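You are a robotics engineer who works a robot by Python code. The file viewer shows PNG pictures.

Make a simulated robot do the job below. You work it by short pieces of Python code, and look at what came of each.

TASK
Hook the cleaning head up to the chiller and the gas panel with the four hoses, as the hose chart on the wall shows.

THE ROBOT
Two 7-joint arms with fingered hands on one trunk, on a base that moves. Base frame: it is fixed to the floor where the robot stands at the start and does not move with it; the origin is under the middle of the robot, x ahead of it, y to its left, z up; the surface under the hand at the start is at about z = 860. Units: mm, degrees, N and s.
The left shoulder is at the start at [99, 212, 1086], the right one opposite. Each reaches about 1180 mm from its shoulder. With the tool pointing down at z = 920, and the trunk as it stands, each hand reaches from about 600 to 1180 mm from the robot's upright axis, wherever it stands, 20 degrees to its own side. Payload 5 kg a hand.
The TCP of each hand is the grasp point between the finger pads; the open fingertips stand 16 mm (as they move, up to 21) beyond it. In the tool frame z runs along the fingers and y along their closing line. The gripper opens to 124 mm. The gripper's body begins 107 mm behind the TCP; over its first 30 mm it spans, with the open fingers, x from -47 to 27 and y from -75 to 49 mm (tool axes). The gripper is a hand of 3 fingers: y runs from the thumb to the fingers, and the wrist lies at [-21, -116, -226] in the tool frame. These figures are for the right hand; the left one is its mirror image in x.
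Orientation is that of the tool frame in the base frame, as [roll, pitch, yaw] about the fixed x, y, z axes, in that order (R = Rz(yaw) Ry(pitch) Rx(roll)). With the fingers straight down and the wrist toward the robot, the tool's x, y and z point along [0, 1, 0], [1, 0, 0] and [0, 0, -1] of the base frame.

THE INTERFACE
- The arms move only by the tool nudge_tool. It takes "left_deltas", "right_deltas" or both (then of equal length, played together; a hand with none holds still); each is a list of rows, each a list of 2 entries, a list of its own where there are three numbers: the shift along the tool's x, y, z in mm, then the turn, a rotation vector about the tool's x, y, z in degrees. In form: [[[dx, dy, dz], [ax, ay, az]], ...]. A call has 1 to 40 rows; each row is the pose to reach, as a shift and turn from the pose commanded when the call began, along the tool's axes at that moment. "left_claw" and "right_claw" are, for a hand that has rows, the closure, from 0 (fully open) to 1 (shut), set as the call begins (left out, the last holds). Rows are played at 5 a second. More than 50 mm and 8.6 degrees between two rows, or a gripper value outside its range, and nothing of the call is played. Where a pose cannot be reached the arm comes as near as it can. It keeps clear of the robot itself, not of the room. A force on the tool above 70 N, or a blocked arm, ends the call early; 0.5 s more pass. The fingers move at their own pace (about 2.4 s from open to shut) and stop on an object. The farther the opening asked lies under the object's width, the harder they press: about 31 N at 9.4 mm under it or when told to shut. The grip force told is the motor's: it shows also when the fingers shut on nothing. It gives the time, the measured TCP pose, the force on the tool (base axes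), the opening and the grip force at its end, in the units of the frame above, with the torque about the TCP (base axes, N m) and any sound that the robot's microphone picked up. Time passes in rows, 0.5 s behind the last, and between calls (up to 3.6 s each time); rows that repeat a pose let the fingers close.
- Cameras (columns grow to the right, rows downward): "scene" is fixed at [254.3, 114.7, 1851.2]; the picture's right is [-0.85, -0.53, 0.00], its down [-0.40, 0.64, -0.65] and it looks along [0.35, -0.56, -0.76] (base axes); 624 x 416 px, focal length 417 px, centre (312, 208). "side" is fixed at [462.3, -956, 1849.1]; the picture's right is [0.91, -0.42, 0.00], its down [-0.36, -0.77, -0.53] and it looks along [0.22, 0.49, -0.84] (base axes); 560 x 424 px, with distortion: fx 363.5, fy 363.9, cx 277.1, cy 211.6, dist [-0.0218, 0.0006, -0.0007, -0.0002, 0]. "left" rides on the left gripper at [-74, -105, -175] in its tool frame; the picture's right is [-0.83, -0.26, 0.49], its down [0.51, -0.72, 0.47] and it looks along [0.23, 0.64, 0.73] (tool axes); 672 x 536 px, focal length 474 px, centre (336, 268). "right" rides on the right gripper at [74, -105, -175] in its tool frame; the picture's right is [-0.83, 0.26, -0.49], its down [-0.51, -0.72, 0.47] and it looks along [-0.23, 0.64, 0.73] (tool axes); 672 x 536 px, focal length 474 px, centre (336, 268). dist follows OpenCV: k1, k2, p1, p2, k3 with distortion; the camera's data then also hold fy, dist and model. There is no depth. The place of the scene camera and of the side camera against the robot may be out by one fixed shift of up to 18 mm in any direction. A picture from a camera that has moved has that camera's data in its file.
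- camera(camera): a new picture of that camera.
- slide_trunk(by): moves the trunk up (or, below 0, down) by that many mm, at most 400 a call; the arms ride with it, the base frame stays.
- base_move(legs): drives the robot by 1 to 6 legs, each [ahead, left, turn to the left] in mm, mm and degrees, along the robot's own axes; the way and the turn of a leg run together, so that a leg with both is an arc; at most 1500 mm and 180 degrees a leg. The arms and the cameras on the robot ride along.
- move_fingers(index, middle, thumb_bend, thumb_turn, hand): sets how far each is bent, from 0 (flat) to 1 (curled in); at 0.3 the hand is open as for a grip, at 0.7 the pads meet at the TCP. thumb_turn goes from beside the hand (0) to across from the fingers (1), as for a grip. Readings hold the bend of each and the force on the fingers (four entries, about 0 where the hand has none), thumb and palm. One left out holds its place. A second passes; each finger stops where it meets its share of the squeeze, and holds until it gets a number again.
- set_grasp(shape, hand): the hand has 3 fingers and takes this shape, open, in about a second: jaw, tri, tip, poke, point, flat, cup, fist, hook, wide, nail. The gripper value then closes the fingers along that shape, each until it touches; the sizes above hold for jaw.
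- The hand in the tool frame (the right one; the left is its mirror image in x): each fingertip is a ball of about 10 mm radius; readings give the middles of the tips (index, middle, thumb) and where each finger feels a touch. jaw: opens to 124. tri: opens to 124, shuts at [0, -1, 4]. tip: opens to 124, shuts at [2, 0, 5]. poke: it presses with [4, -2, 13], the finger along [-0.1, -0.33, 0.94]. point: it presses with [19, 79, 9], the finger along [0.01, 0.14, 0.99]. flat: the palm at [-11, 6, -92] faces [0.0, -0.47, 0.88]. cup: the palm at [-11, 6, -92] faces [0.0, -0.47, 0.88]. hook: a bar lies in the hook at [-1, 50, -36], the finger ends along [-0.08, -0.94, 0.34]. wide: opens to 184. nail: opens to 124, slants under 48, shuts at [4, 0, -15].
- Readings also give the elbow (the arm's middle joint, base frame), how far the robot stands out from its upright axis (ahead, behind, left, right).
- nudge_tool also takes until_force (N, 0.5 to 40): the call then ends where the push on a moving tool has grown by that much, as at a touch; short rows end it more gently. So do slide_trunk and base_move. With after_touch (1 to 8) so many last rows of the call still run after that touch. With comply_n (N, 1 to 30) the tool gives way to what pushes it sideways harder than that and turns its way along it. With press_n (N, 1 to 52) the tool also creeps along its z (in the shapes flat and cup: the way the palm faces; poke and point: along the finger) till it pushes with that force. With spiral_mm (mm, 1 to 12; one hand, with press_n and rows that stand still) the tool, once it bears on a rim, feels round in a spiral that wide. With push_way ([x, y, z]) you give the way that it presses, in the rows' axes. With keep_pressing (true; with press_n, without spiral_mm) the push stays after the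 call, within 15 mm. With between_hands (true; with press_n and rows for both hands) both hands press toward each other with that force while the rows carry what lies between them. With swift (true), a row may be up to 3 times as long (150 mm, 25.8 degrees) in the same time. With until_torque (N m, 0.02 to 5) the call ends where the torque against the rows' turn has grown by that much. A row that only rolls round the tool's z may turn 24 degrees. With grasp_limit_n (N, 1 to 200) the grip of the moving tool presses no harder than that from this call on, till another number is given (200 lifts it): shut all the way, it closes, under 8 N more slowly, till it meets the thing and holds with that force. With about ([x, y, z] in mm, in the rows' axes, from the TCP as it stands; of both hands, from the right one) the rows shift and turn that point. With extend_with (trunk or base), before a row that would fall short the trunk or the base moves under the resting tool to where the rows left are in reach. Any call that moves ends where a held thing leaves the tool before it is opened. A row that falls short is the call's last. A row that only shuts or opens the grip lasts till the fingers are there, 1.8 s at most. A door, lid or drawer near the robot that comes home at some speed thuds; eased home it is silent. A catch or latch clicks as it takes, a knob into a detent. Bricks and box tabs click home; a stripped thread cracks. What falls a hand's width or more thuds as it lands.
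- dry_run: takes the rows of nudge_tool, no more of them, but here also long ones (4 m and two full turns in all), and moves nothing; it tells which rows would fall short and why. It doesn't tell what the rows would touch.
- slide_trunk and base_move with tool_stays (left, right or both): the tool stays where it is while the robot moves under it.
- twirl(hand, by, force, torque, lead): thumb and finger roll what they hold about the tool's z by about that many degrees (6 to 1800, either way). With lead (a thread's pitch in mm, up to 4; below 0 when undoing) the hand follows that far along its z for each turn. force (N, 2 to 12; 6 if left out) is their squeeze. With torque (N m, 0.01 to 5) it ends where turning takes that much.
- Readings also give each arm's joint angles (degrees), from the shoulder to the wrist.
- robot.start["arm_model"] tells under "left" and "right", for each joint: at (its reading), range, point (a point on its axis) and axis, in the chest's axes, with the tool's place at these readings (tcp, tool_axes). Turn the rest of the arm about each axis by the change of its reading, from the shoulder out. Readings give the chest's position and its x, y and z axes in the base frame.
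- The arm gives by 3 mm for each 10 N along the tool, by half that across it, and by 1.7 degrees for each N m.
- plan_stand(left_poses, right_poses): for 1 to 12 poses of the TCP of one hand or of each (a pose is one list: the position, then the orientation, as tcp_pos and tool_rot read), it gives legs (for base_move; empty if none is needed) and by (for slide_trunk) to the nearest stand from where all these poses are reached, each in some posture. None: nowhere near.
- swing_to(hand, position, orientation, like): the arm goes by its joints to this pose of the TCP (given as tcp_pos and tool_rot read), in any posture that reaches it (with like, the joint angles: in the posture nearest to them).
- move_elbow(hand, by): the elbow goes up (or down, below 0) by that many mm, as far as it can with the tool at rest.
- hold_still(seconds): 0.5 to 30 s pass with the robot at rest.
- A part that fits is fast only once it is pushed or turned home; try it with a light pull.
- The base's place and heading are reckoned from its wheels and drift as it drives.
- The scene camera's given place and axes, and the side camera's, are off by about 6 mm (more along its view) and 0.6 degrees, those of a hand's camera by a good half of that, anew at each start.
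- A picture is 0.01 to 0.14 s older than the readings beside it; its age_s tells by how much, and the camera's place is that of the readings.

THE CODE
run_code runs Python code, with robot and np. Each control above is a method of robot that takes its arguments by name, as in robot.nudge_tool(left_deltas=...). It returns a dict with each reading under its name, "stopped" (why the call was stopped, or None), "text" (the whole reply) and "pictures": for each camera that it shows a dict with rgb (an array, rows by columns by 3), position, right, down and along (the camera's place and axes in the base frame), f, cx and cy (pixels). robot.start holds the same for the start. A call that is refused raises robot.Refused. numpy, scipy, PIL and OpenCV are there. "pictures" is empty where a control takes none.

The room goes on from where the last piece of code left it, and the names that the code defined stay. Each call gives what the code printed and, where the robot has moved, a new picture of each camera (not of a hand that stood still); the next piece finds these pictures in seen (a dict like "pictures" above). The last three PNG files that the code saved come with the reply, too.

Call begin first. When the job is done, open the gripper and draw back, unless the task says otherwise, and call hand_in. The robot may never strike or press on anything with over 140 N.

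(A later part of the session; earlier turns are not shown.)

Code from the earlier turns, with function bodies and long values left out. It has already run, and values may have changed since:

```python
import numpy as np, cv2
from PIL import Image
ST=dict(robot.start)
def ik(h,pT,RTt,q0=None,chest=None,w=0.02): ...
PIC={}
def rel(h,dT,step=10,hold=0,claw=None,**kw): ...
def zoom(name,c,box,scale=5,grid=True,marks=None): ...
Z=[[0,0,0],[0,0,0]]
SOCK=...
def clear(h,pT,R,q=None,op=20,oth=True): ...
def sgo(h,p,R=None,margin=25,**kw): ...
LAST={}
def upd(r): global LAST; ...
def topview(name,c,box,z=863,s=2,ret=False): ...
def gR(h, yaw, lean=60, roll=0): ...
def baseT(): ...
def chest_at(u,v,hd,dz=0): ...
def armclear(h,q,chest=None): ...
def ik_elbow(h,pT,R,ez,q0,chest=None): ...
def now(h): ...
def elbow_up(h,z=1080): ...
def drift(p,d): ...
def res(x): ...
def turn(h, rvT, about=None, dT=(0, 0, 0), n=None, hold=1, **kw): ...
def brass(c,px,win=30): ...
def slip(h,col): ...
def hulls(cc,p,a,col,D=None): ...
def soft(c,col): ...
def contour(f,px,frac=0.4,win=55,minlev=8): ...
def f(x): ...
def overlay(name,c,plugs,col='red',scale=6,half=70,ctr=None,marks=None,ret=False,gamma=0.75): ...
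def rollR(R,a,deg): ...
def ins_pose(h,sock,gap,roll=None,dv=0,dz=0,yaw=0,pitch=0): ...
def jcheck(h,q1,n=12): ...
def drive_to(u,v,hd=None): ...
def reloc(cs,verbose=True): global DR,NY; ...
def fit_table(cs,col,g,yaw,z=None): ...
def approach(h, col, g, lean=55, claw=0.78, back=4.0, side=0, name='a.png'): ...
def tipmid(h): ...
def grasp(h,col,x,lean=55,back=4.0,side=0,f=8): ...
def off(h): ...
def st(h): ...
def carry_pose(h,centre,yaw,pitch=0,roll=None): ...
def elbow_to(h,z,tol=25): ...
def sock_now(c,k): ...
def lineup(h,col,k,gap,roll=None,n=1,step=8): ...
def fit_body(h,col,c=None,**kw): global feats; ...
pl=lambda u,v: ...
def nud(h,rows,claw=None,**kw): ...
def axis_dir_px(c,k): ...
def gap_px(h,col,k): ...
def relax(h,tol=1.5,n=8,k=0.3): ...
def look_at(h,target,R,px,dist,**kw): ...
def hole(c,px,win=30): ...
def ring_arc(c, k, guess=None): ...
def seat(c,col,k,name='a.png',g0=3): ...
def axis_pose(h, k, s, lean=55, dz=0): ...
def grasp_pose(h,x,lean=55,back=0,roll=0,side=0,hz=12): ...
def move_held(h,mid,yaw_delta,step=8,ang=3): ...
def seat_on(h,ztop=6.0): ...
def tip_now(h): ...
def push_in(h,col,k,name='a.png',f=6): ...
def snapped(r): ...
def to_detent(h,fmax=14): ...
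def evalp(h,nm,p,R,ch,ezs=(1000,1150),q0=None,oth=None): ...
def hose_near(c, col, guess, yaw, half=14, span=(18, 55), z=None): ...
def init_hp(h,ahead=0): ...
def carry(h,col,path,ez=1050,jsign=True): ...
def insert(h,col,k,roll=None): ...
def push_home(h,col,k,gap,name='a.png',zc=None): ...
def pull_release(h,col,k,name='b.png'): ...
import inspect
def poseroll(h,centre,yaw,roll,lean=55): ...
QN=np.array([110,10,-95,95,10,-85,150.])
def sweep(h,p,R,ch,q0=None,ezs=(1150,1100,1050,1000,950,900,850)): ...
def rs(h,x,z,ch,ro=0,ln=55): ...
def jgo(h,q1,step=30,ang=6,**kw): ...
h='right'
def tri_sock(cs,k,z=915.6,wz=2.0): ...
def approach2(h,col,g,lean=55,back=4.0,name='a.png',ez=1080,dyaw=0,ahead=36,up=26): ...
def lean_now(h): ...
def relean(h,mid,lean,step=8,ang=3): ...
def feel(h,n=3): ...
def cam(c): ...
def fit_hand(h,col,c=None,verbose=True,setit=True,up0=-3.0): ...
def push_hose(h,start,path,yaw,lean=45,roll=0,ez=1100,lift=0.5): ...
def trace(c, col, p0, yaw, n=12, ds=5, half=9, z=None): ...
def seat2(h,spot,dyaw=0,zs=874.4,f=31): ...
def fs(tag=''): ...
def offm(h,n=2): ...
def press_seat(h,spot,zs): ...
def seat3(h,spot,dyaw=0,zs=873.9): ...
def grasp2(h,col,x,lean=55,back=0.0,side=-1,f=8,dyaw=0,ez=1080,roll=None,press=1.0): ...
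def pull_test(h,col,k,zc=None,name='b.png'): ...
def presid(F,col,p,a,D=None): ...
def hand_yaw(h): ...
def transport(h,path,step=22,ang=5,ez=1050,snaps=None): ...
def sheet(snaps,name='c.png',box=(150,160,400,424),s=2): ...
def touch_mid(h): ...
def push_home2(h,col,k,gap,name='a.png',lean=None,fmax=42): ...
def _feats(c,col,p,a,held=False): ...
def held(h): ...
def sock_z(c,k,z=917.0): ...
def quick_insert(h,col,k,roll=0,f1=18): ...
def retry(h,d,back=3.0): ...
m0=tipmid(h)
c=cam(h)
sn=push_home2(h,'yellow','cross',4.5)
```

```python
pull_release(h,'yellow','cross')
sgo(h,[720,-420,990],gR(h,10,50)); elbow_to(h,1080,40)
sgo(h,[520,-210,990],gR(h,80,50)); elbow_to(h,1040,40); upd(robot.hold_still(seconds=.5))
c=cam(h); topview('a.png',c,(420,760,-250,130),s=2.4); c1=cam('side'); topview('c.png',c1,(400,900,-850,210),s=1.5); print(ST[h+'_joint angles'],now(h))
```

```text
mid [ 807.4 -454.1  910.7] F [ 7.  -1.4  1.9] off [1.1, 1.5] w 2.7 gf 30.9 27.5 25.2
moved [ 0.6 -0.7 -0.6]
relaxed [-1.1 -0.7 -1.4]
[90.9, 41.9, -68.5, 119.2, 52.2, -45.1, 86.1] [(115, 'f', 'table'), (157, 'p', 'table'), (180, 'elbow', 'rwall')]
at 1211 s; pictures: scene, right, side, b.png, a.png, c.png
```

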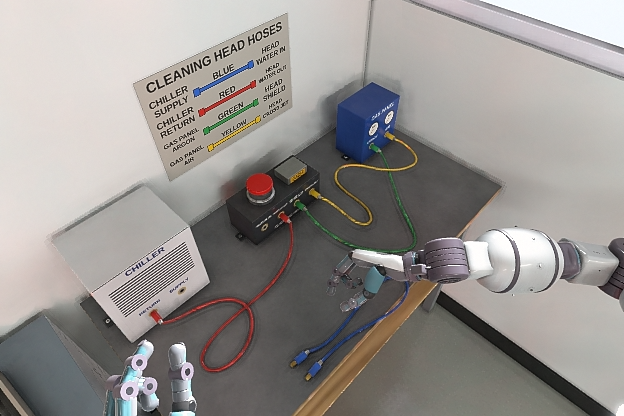

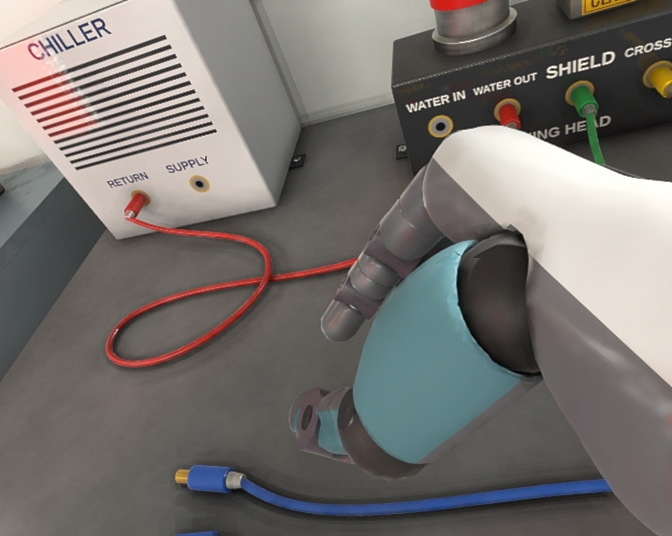

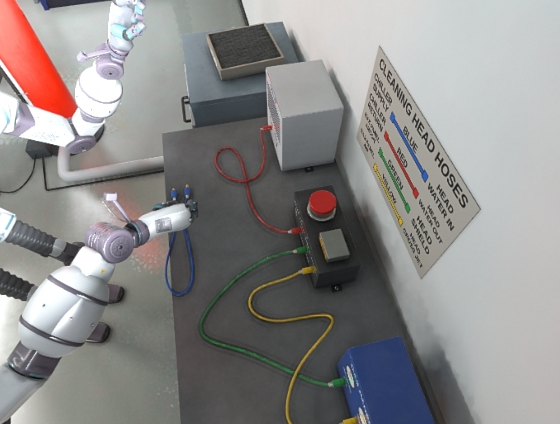

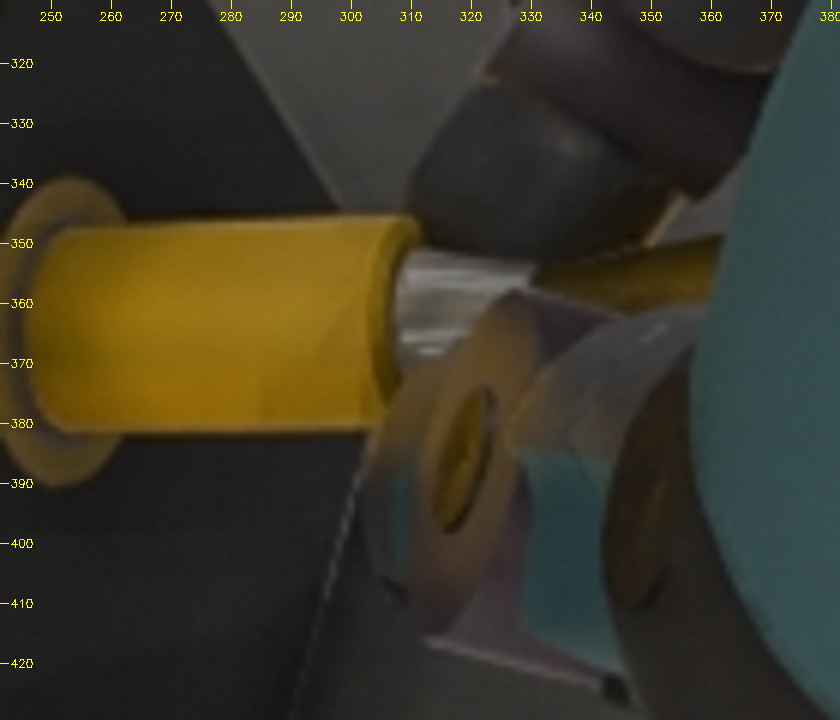

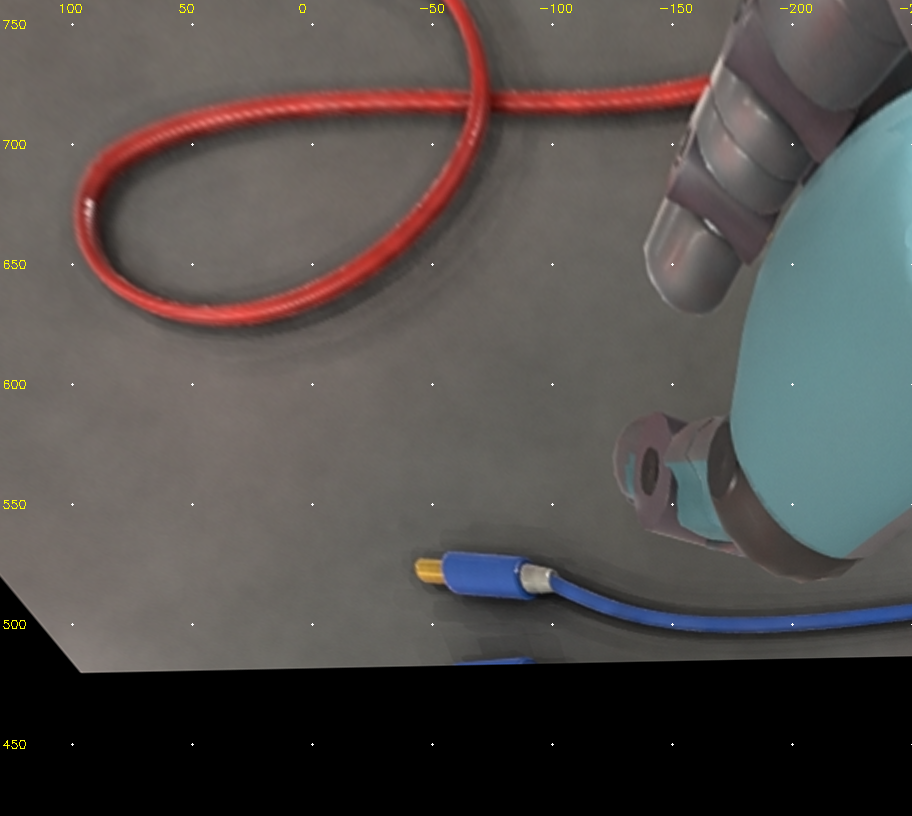

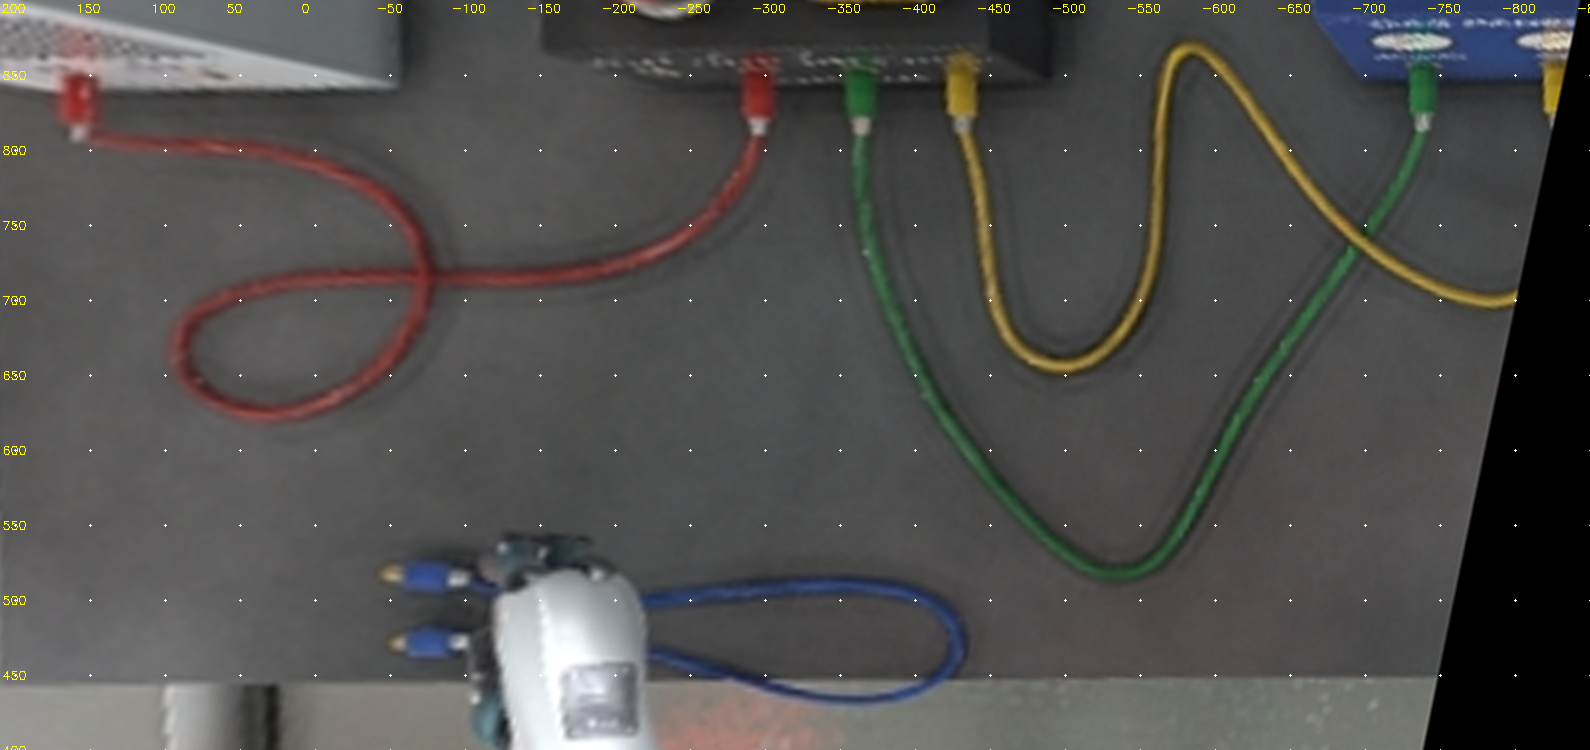

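```python
for (u,v,hd) in ((-147,-79,-19.7),(-130,60,-20),(-120,170,-20),(-100,260,-25)):
    ch=chest_at(u,v,hd); print('base',u,v,hd)
    for x_,z in (([540,-75,88],0),([716,-130,70],6),([627,20,70],6),([720,-260,0],50),([825,-260,0],43),([720,22,0],50),([822,22,0],43)):
        p,R=grasp_pose(h,np.array(x_,float),53,0,roll=3); print('  ',x_,sweep(h,p+[0,0,z],R,ch,ezs=(1100,1050,1000)))
```

```text
base -147 -79 -19.7
   [540, -75, 88] [(1100, 116, 'ft', 34, -29), (1050, 107, 'ft', 34, -33), (1000, 98, 'ft', 34, -37)]
   [716, -130, 70] [(1100, 96, 'ft', 43, -33), (1050, 79, 'ft', 43, -36), (1000, 61, 'ft', 42, -40)]
   [627, 20, 70] [(1100, 102, 'ft', 26, -49), (1050, 87, 'ft', 34, -51), (1000, 73, 'ft', 34, -53)]
   [720, -260, 0] [(1100, 126, 'ft', 0, -101), (1050, 102, 'ft', 7, -103), (1000, 79, 'ft', 10, -104)]
   [825, -260, 0] [(1100, 122, 'ft', 6, -89), (1050, 97, 'ft', 14, -91), (1000, 72, 'ft', 19, -91)]
   [720, 22, 0] [(1050, 100, 'ft', 0, -108)]
   [822, 22, 0] []
base -130 60 -20
   [540, -75, 88] [(1100, 122, 'ft', 33, -21), (1050, 116, 'ft', 33, -27), (1000, 111, 'ft', 33, -33)]
   [716, -130, 70] [(1100, 97, 'ft', 53, -25), (1050, 81, 'ft', 53, -30), (1000, 65, 'ft', 53, -35)]
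   [627, 20, 70] [(1100, 107, 'ft', 33, -42), (1050, 94, 'ft', 37, -44), (1000, 82, 'ft', 37, -47)]
   [720, -260, 0] [(1100, 126, 'ft', 4, -95), (1050, 105, 'ft', 11, -97), (1000, 83, 'ft', 16, -98)]
   [825, -260, 0] [(1100, 122, 'ft', 9, -84), (1050, 97, 'ft', 17, -86), (1000, 73, 'ft', 25, -87)]
   [720, 22, 0] [(1050, 102, 'ft', 3, -110), (1000, 77, 'ft', 3, -111)]
   [822, 22, 0] [(1100, 122, 'ft', 3, -94), (1050, 96, 'ft', 8, -96), (1000, 71, 'ft', 6, -95)]
base -120 170 -20
   [540, -75, 88] [(1100, 127, 'ft', 35, -19), (1050, 122, 'ft', 35, -26), (1000, 116, 'ft', 35, -33)]
   [716, -130, 70] [(1100, 99, 'ft', 56, -20), (1050, 83, 'ft', 56, -27), (1000, 68, 'ft', 56, -33)]
   [627, 20, 70] [(1100, 112, 'ft', 36, -34), (1050, 103, 'ft', 36, -37), (1000, 92, 'ft', 36, -41)]
   [720, -260, 0] [(1100, 127, 'ft', 9, -87), (1050, 110, 'ft', 16, -89), (1000, 90, 'ft', 23, -90)]
   [825, -260, 0] [(1100, 122, 'ft', 13, -78), (1050, 98, 'ft', 20, -80), (1000, 73, 'ft', 29, -81)]
   [720, 22, 0] [(1050, 102, 'ft', 4, -107), (1000, 78, 'ft', 6, -108)]
   [822, 22, 0] [(1100, 122, 'ft', 3, -94), (1050, 97, 'ft', 11, -95), (1000, 72, 'ft', 18, -96)]
base -100 260 -25
   [540, -75, 88] [(1100, 131, 'ft', 41, -23), (1050, 126, 'ft', 41, -30), (1000, 120, 'ft', 41, -37)]
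   [716, -130, 70] [(1100, 102, 'ft', 57, -19), (1050, 86, 'ft', 60, -27), (1000, 70, 'ft', 58, -34)]
   [627, 20, 70] [(1100, 115, 'ft', 38, -27), (1050, 108, 'ft', 38, -31), (1000, 101, 'ft', 38, -36)]
   [720, -260, 0] [(1100, 128, 'ft', 13, -79), (1050, 112, 'ft', 21, -81), (1000, 95, 'ft', 28, -82)]
   [825, -260, 0] [(1100, 122, 'ft', 17, -71), (1050, 97, 'ft', 25, -73), (1000, 73, 'ft', 34, -73)]
   [720, 22, 0] [(1100, 126, 'ft', 0, -101), (1050, 103, 'ft', 7, -103), (1000, 80, 'ft', 10, -104)]
   [822, 22, 0] [(1100, 122, 'ft', 6, -90), (1050, 97, 'ft', 13, -92), (1000, 73, 'ft', 21, -93)]
at 1211 s; pictures: none, as the robot has not moved
```

```python
print(rs(h,[480,-335,55],0,None,5,45))
push_hose(h,[481,-335],[[520,-328],[562,-315]],55,45,roll=5,ez=1050)
sgo(h,[520,-260,1010],gR(h,80,50)); elbow_to(h,1040,40); upd(robot.hold_still(seconds=.5))
c1=cam('scene'); topview('c.png',c1,(400,900,-650,210),s=1.5)
```

```text
[(1150, 127, 'er', 17), (1100, 129, 'er', 17), (1050, 138, 'er', 17), (1000, 155, 'er', 17), (950, 180, 'er', 17), (900, 204, 'ft', 17), (850, 200, 'ft', 17)]
STOP: stopped in row 8 (right hand): the force on the tool changed by as much as was asked; the comma
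[[ 487.6 -338.   874.9]
 [ 472.7 -330.4  873.3]] None
mid [ 518.9 -328.2  875.1] F [0.4 0.6 0.2] off None w 0.0 gf 9.5 0.0 0.1
mid [ 561.1 -314.2  875.3] F [-1.4  0.4  2.1] off None w 0.0 gf 9.7 0.0 0.0
at 1230 s; pictures: scene, right, side, c.png
```

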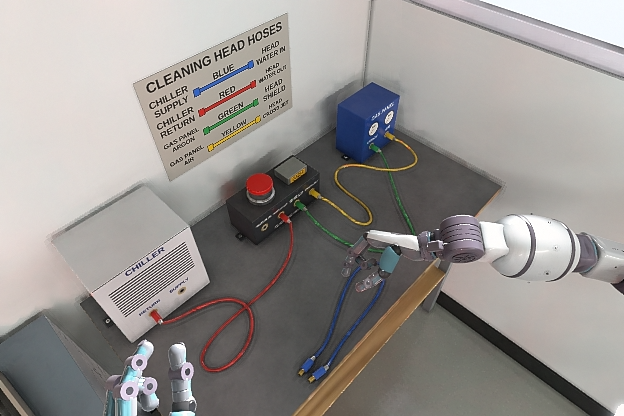

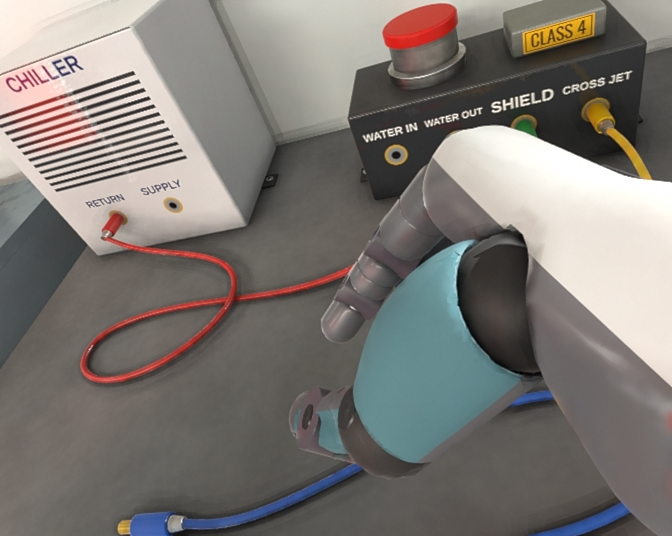

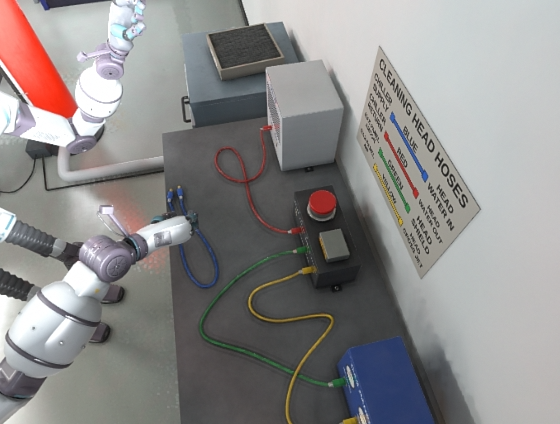

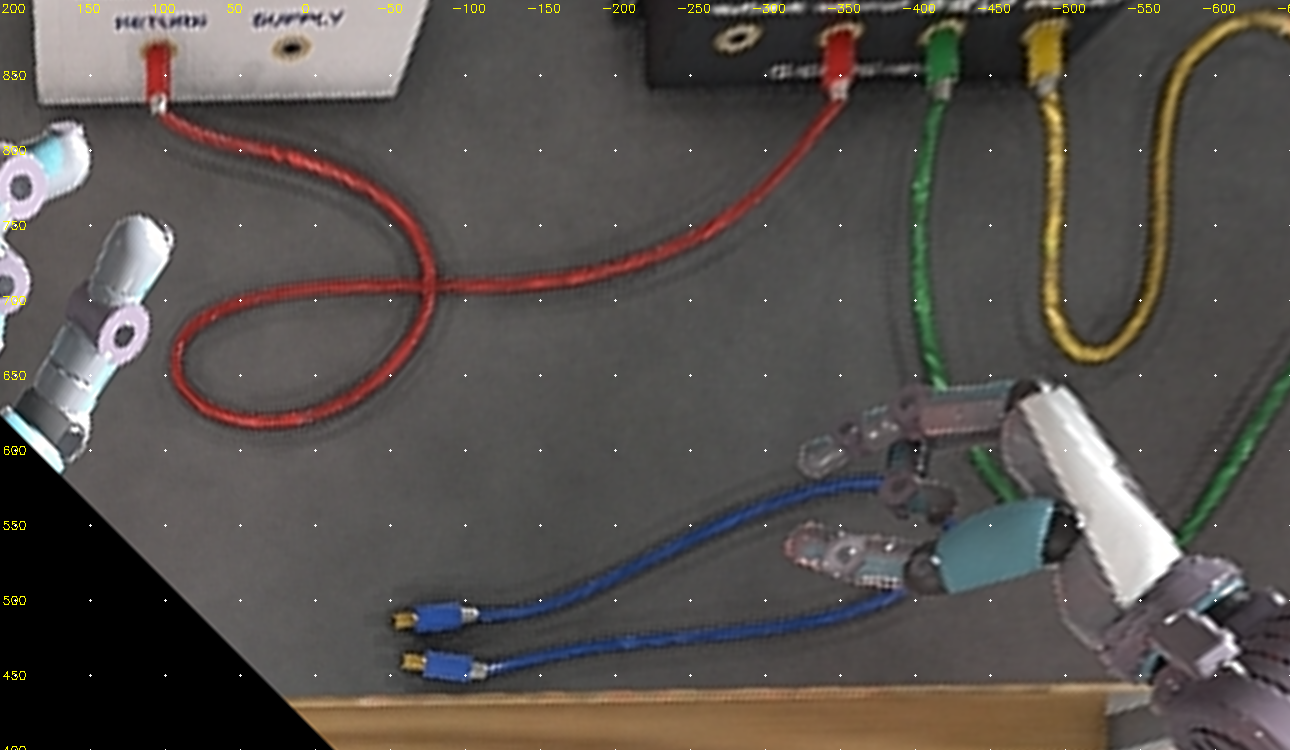

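```python
print(rs(h,[497,-205,65],0,None,5,45))
push_hose(h,[499,-212],[[540,-200],[590,-180],[620,-165]],68,45,roll=5,ez=1050)
sgo(h,[500,-250,1000],gR(h,85,50)); elbow_to(h,1040,40); upd(robot.hold_still(seconds=.5))
c1=cam('scene'); topview('c.png',c1,(400,900,-650,210),s=1.5)
```

```text
[(1150, 181, 'er', 19), (1100, 179, 'er', 19), (1050, 180, 'ft', 19), (1000, 174, 'ft', 19), (950, 169, 'ft', 19), (900, 166, 'ft', 19), (850, 163, 'ft', 19)]
STOP: stopped in row 9 (right hand): the force on the tool changed by as much as was asked; the comma
[[ 507.  -212.4  874.5]
 [ 490.2 -209.   872.7]] None
mid [ 538.4 -196.4  875.6] F [-0.5 -0.3  0.3] off None w 0.1 gf 9.9 0.1 0.1
mid [ 588.2 -182.2  875.8] F [-2.1 -0.5  1.3] off None w 0.1 gf 9.5 0.0 0.0
mid [ 619.2 -166.6  876.6] F [-1.8 -1.2  2.2] off None w 0.1 gf 10.3 0.0 0.0
at 1249 s; pictures: scene, right, side, c.png
```

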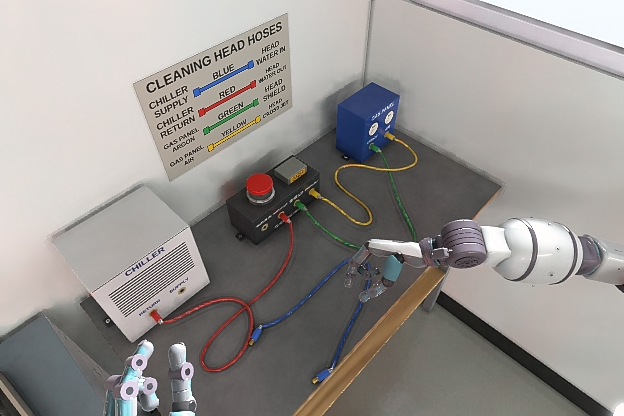

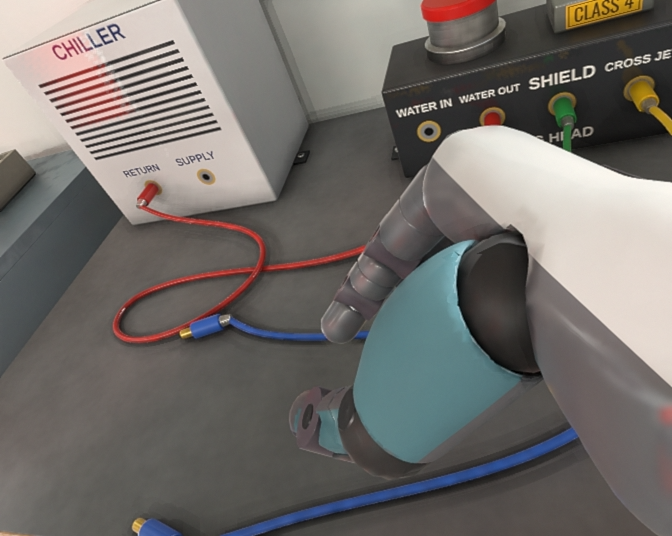

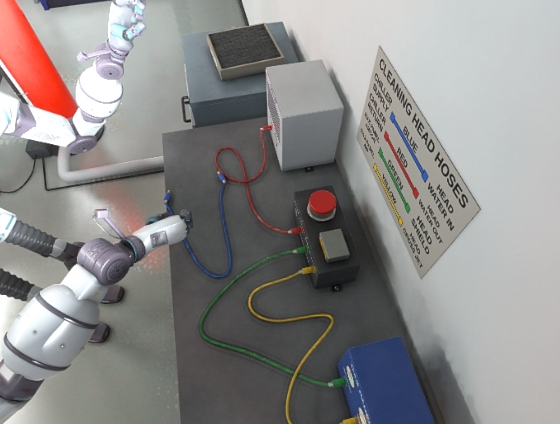

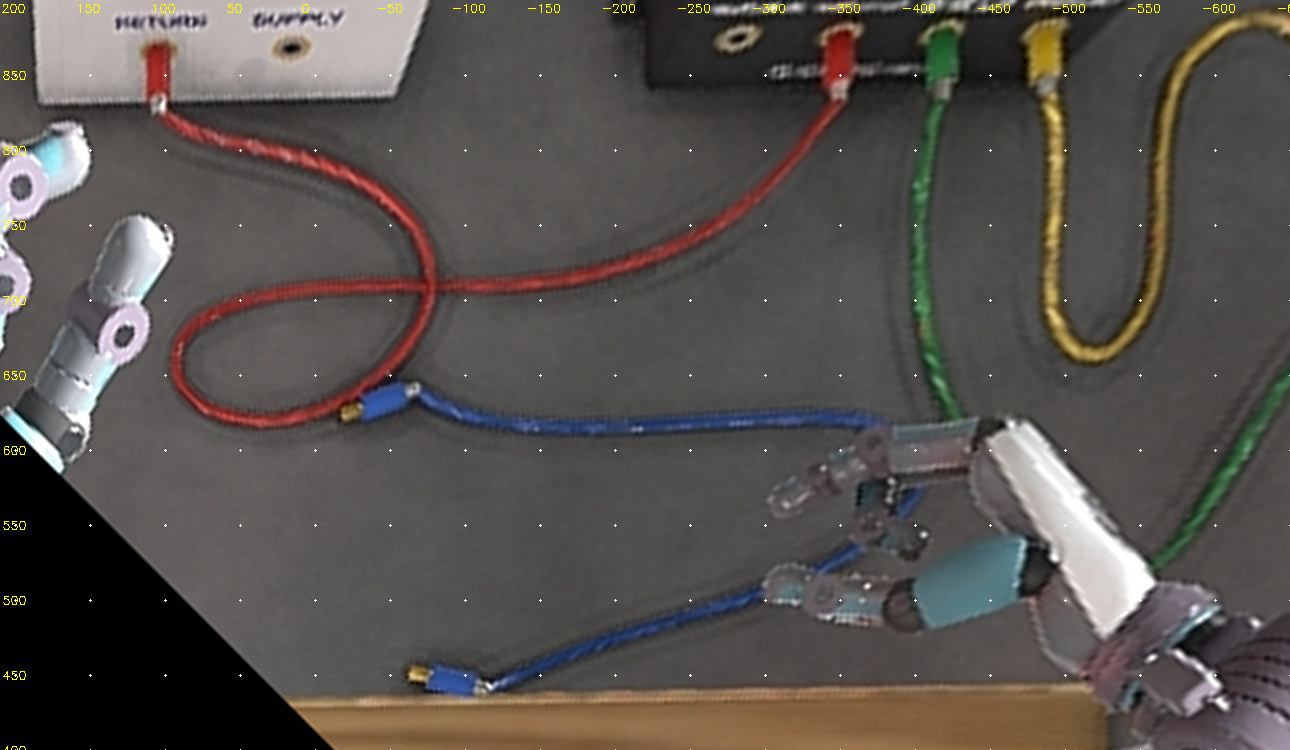

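```python
for y in (10,25,40,60): print(y,rs(h,[415,-100,y],2,None,3,45),rs(h,[540,-100,y],2,None,3,45))
sgo(h,[445,-165,935],gR(h,80,50)); elbow_to(h,1040,40); upd(robot.hold_still(seconds=.5))
c=cam(h); topview('a.png',c,(390,560,-200,0),s=4.5,z=864)
x,e=fit_table([c],'blue',[450,-85],75); print(x,e)
```

```text
10 [] []
25 [] [(1100, 144, 'ft', 0), (1050, 131, 'ft', 6), (1000, 120, 'ft', 6), (950, 112, 'ft', 5), (900, 109, 'ft', 5), (850, 114, 'ft', 7)]
40 [(1100, 199, 'ft', 1), (1050, 191, 'ft', 8), (1000, 187, 'ft', 9), (950, 187, 'ft', 8), (900, 192, 'ft', 8), (850, 202, 'ft', 9)] [(1150, 161, 'ft', 4), (1100, 150, 'ft', 11), (1050, 140, 'ft', 17), (1000, 129, 'ft', 21), (950, 123, 'ft', 20), (900, 121, 'ft', 19), (850, 122, 'ft', 20)]
60 [(1150, 217, 'ft', 9), (1100, 209, 'ft', 9), (1050, 203, 'ft', 9), (1000, 200, 'ft', 9), (950, 201, 'ft', 9), (900, 205, 'ft', 9), (850, 210, 'ft', 9)] [(1150, 162, 'ft', 20), (1100, 151, 'ft', 26), (1050, 141, 'ft', 26), (1000, 133, 'ft', 26), (950, 126, 'ft', 26), (900, 122, 'ft', 26), (850, 120, 'ft', 26)]
[452.2 -83.7  77.2] 0.44
at 1253 s; pictures: scene, right, side, a.png
```

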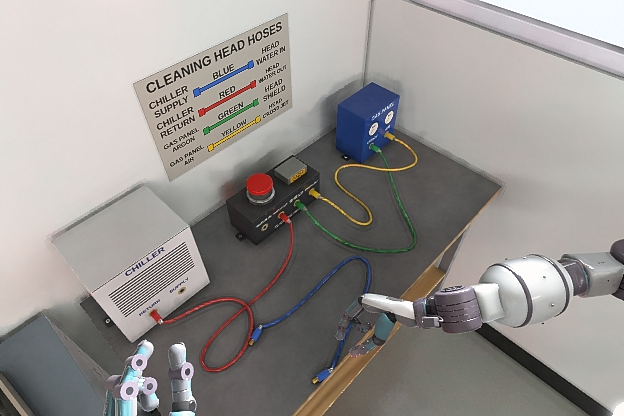

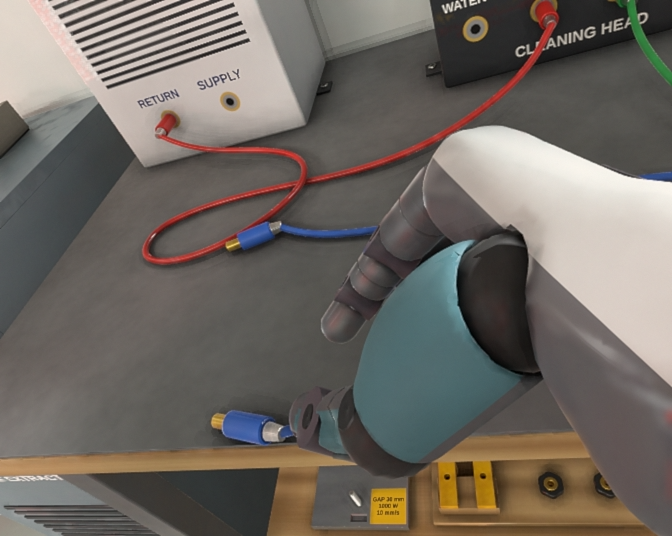

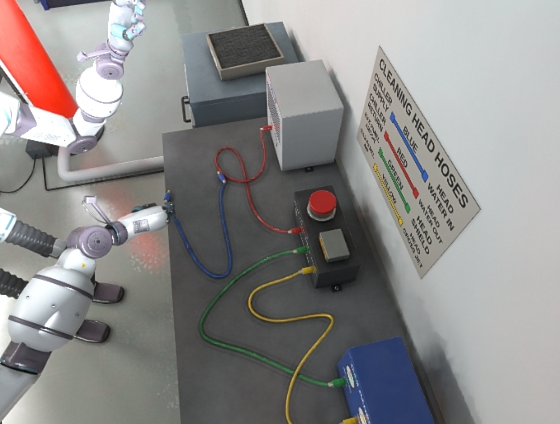

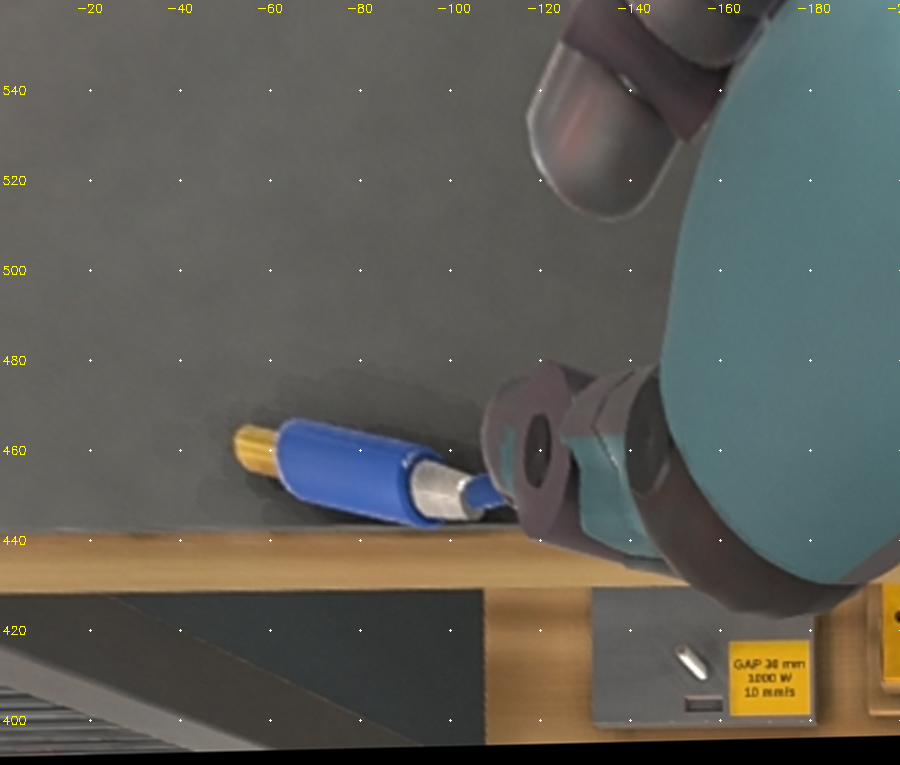

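```python
x=approach2(h,'blue',x,lean=52,ez=1030,ahead=50,up=30); print(x)
if np.linalg.norm(x[:2]-[452.2,-83.7])<4:
    nud(h,[Z]*3,claw=0.77)
    grasp2(h,'blue',x,lean=52,back=0,side=-0.3,dyaw=0,ez=1030,f=8,roll=1.5,press=0.3); print(held(h))
    if held(h):
        rel(h,[0,0,2.0],step=2); z=max(874.6,tipmid(h)[2])
        move_held(h,[480,-78,z],0,step=7); st(h)
        move_held(h,[545,-68,z],0,step=10); st(h)
        nud(h,[Z]*6,claw=0.78); rel(h,[0,-25,45],step=10)
c1=cam('scene'); topview('c.png',c1,(400,900,-650,210),s=1.5)
```

```text
plug [452.9 -85.1  77. ] 0.47 [(34, 'f', 'table'), (73, 'p', 'table'), (150, 'w', 'table')] [91.2, 40.6, -86.7, 130.5, 15.7, -50.8, 123.4]
[452.9 -85.1  77. ]
STOP: stopped in row 10 (right hand): the force on the tool changed by as much as was asked; the comm
down [476.3 -92.4 873. ] [428.6 -79.8 874.9] [[-6.0, 24.9, 15.6], None, None] [(2, 'f', 'table'), (41, 'p', 'table'), (119, 'w', 'table')] [88.3, 33.5, -87.2, 125.9, 13.7, -53.0, 124.3]
w 11.3 gf 8.0 touch [[0.0, 6.8, 5.9], None, [-1.9, -8.1, 2.9]] ff [5.9, 0.1, 0.0, 0.1, 6.1, 0.1] tips [[3.4, 14.3, 5.6], [-11.3, -3.4, -69.9], [-0.1, -16.9, 3.1]]
ahead -1.255067832230709 mid z 874.555658451125
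True
mid [480.7 -77.1 874.9] F [ 0.2  0.6 -0.6] off [-1.9, -0.8] w 11.2 gf 8.0 5.7 5.9
mid [545.5 -68.1 876.8] F [-0.3  0.3 -0.2] off [-1.8, -1.8] w 11.2 gf 8.1 5.7 6.1
at 1271 s; pictures: scene, right, side, a.png, c.png
```

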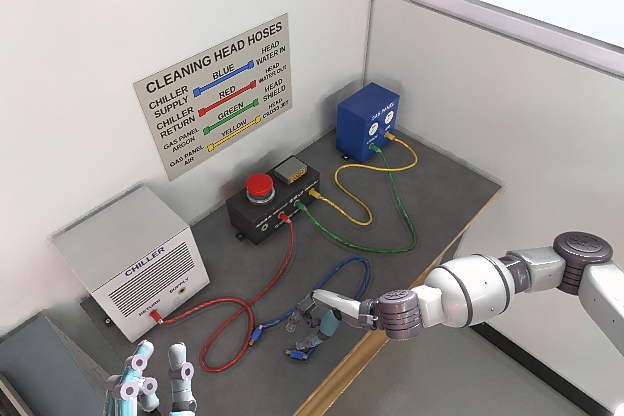

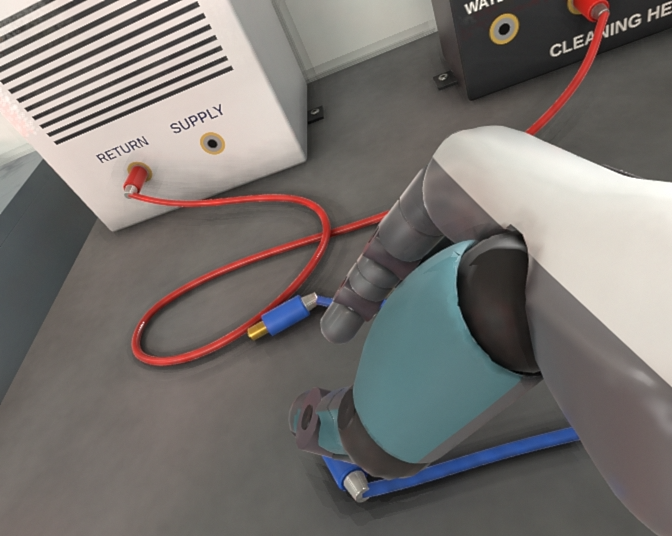

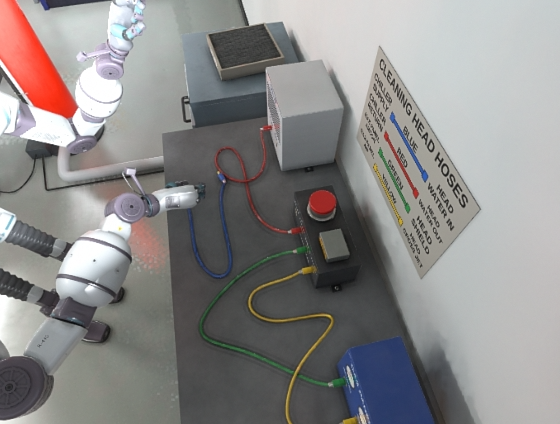

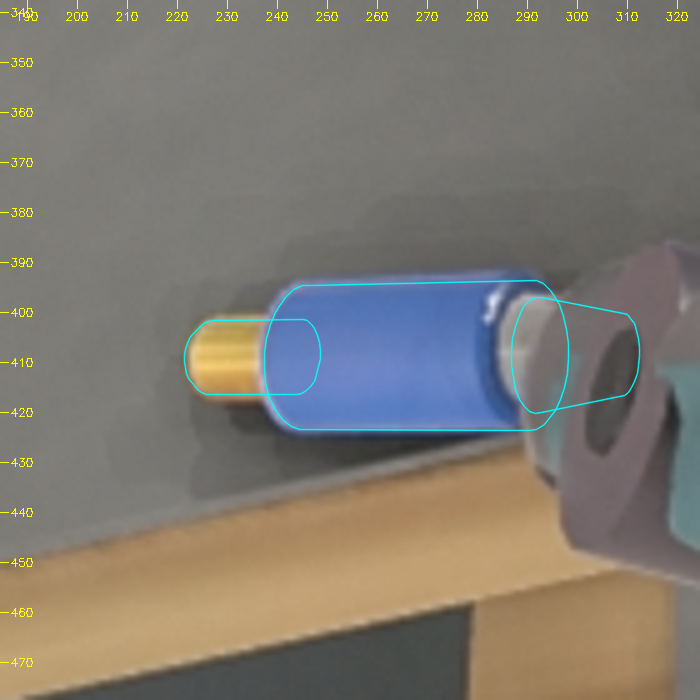

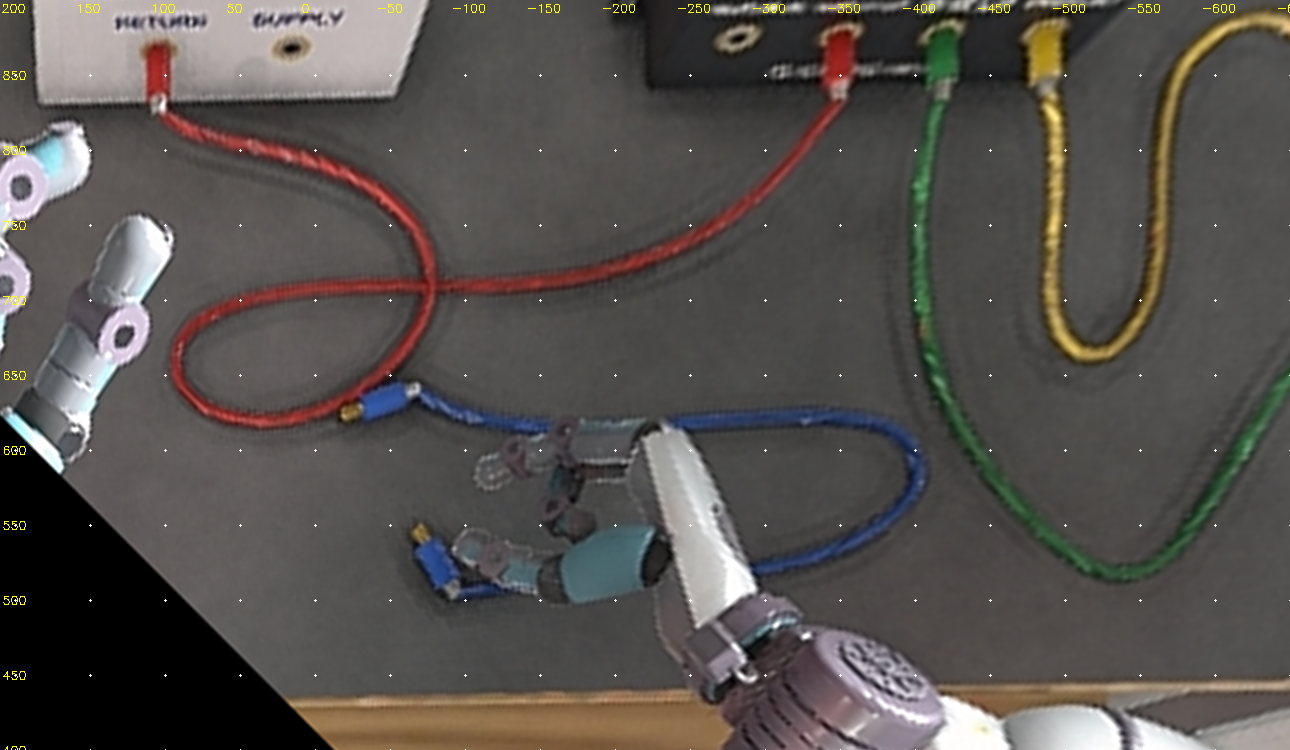

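```python
pe,Re=grasp_pose(h,np.array([585,-365,15.]),45,0,roll=16); print(clear(h,pe,Re,ik(h,pe,Re,QN)[0],2), rs(h,[585,-365,15],0,None,16,45))
sgo(h,[560,-230,960],gR(h,50,48)); elbow_to(h,1050,40)
push_hose(h,[584,-362],[[577,-400],[566,-440]],15,45,roll=16,ez=1040)
sgo(h,[560,-300,1000],gR(h,70,50)); elbow_to(h,1040,40); upd(robot.hold_still(seconds=.5))
c=cam(h); topview('a.png',c,(450,780,-300,50),s=2.5); c1=cam('scene'); topview('c.png',c1,(400,900,-650,210),s=1.5)
```

```text
[(-1, 'f', 'table'), (43, 'p', 'table'), (107, 'w', 'table')] [(1150, 168, 'ft', 2), (1100, 160, 'ft', 8), (1050, 148, 'ft', 14), (1000, 138, 'ft', 21), (950, 128, 'ft', 22), (900, 119, 'ft', 20), (850, 111, 'ft', 18)]
STOP: stopped in row 9 (right hand): the force on the tool changed by as much as was asked; the comma
[[ 585.  -367.5  872.6]
 [ 579.5 -353.2  872.9]] None
mid [ 575.6 -398.3  874.5] F [ 0.4  0.3 -0.2] off None w 0.0 gf 10.2 0.0 0.0
mid [ 564.9 -441.1  873.3] F [0.2 0.5 0.5] off None w 0.0 gf 9.6 0.0 0.0
at 1292 s; pictures: scene, right, side, a.png, c.png
```

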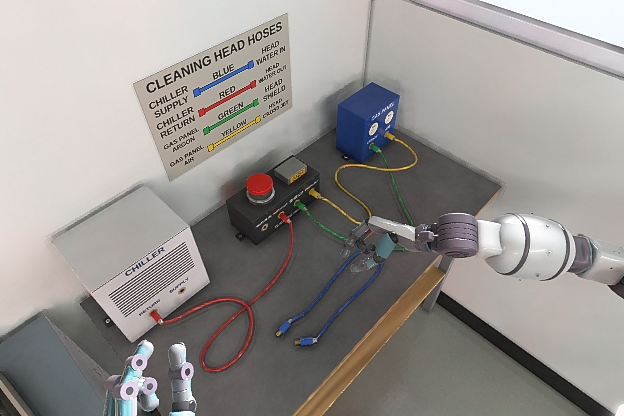

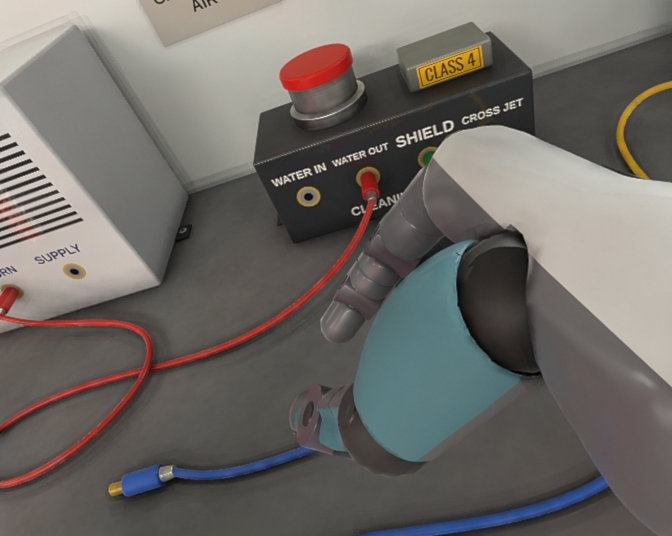

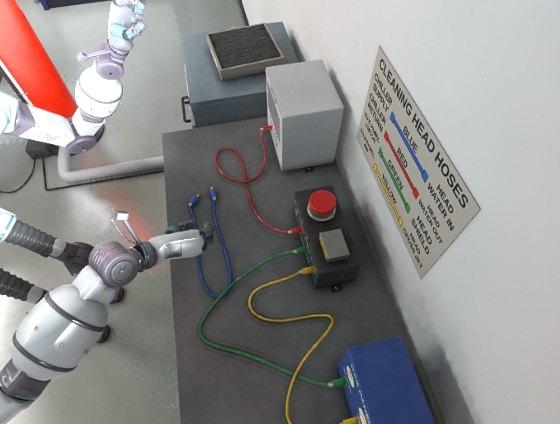

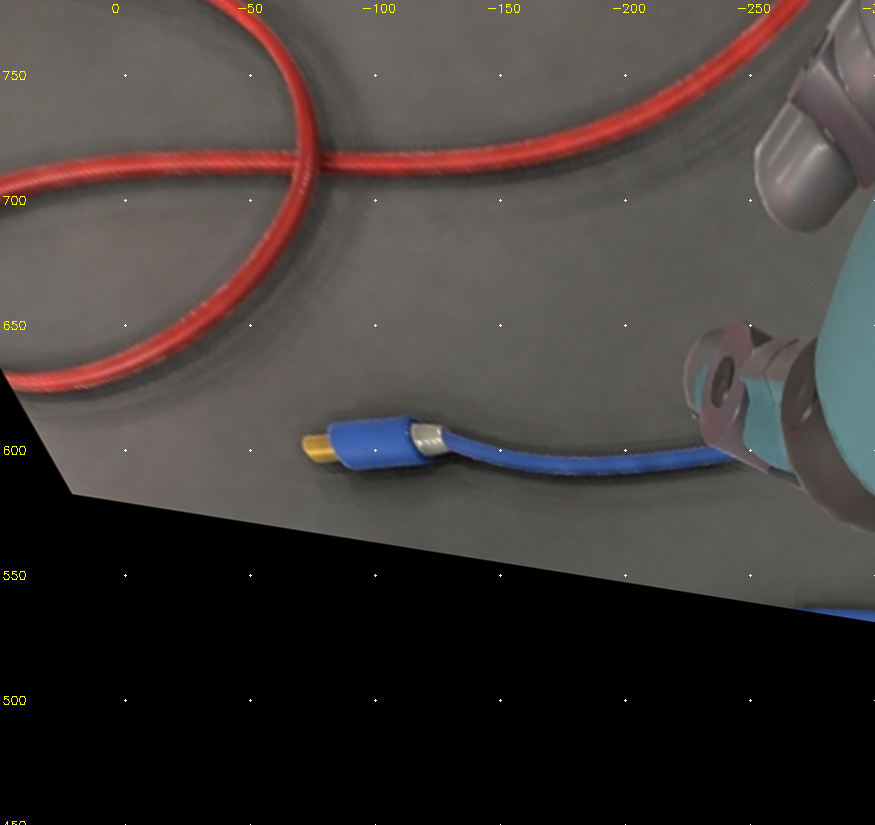

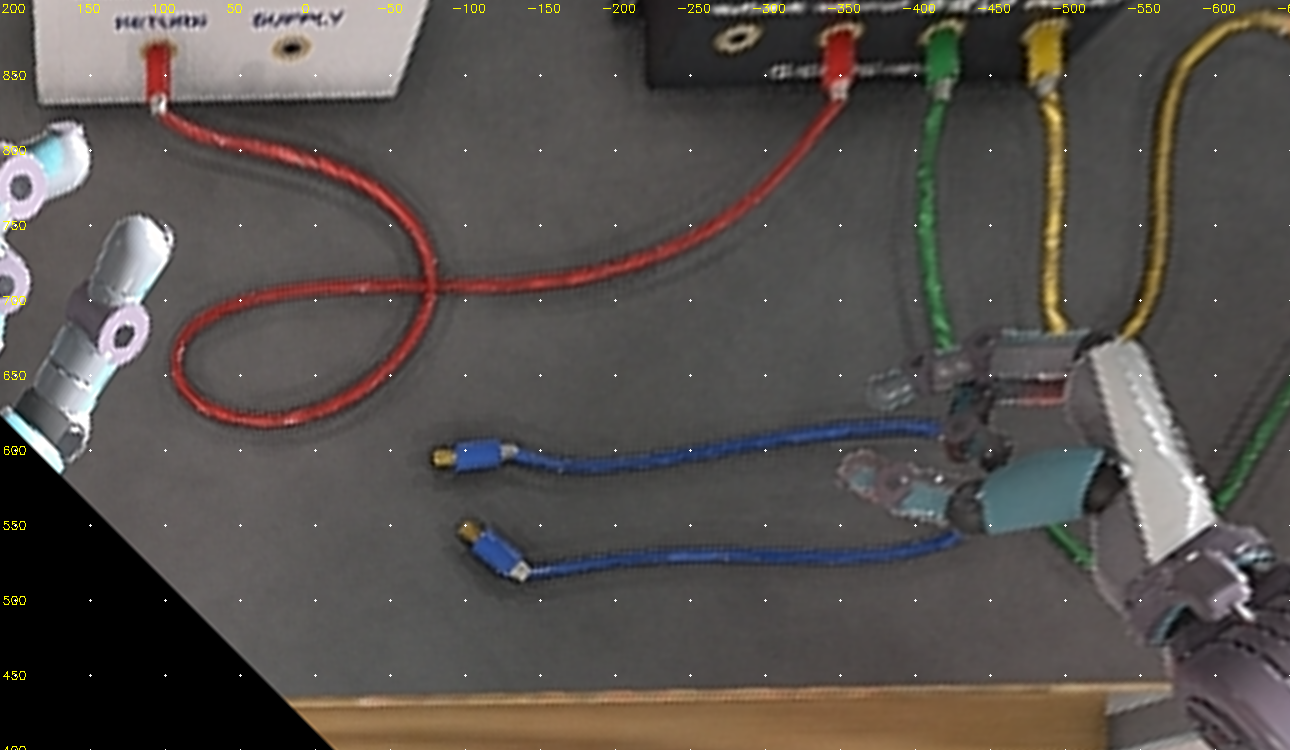

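```python
V3=[c]
sgo(h,[700,-240,965],gR(h,20,50)); elbow_to(h,1060,30)
sgo(h,[780,-260,935],gR(h,0,52)); elbow_to(h,1050,30); upd(robot.hold_still(seconds=.5)); V3.append(cam(h)); print(now(h),ST[h+'_joint angles'])
Image.fromarray(np.asarray(V3[1]['rgb'])).save('b.png')
print(tri_sock(V3,'win',z=916.5)); sock_z(V3[1],'win')
sgo(h,[690,-220,965],gR(h,35,52)); elbow_to(h,1050,30)
x,e=fit_table([V3[0]],'blue',[600,-103],96); print(x,e)
x=approach2(h,'blue',x,lean=56,ez=1040,ahead=52,up=30)
tr=trace(PIC[h],'red',[716,-95],-90,n=12); print(tr[4:8])
```

```text
[(44, 'f', 'head'), (61, 'f', 'cap'), (62, 'f', 'table')] [99.4, 5.0, -80.2, 76.7, 8.1, -94.4, 154.4]
win [ 844.2 -261.3  916.3] was [ 842.  -260.3  916.2] res [-0.8 -1.9  0.7  0.2 -0.5]
[ 844.2 -261.3  916.3]
win socket [ 844. -261.  917.] moved [ 2.  -0.7  0.8]
[ 599.5 -107.2   94.9] 0.31
plug [ 600.  -105.5   95. ] 0.3 [(29, 'f', 'table'), (61, 'p', 'table'), (82, 'w', 'table')] [96.3, 32.3, -82.8, 96.8, 76.6, -23.3, 60.7]
[[ 714.9 -120.   -86.1]
 [ 715.2 -125.   -75.5]]
at 1305 s; pictures: scene, right, side, b.png, a.png
```

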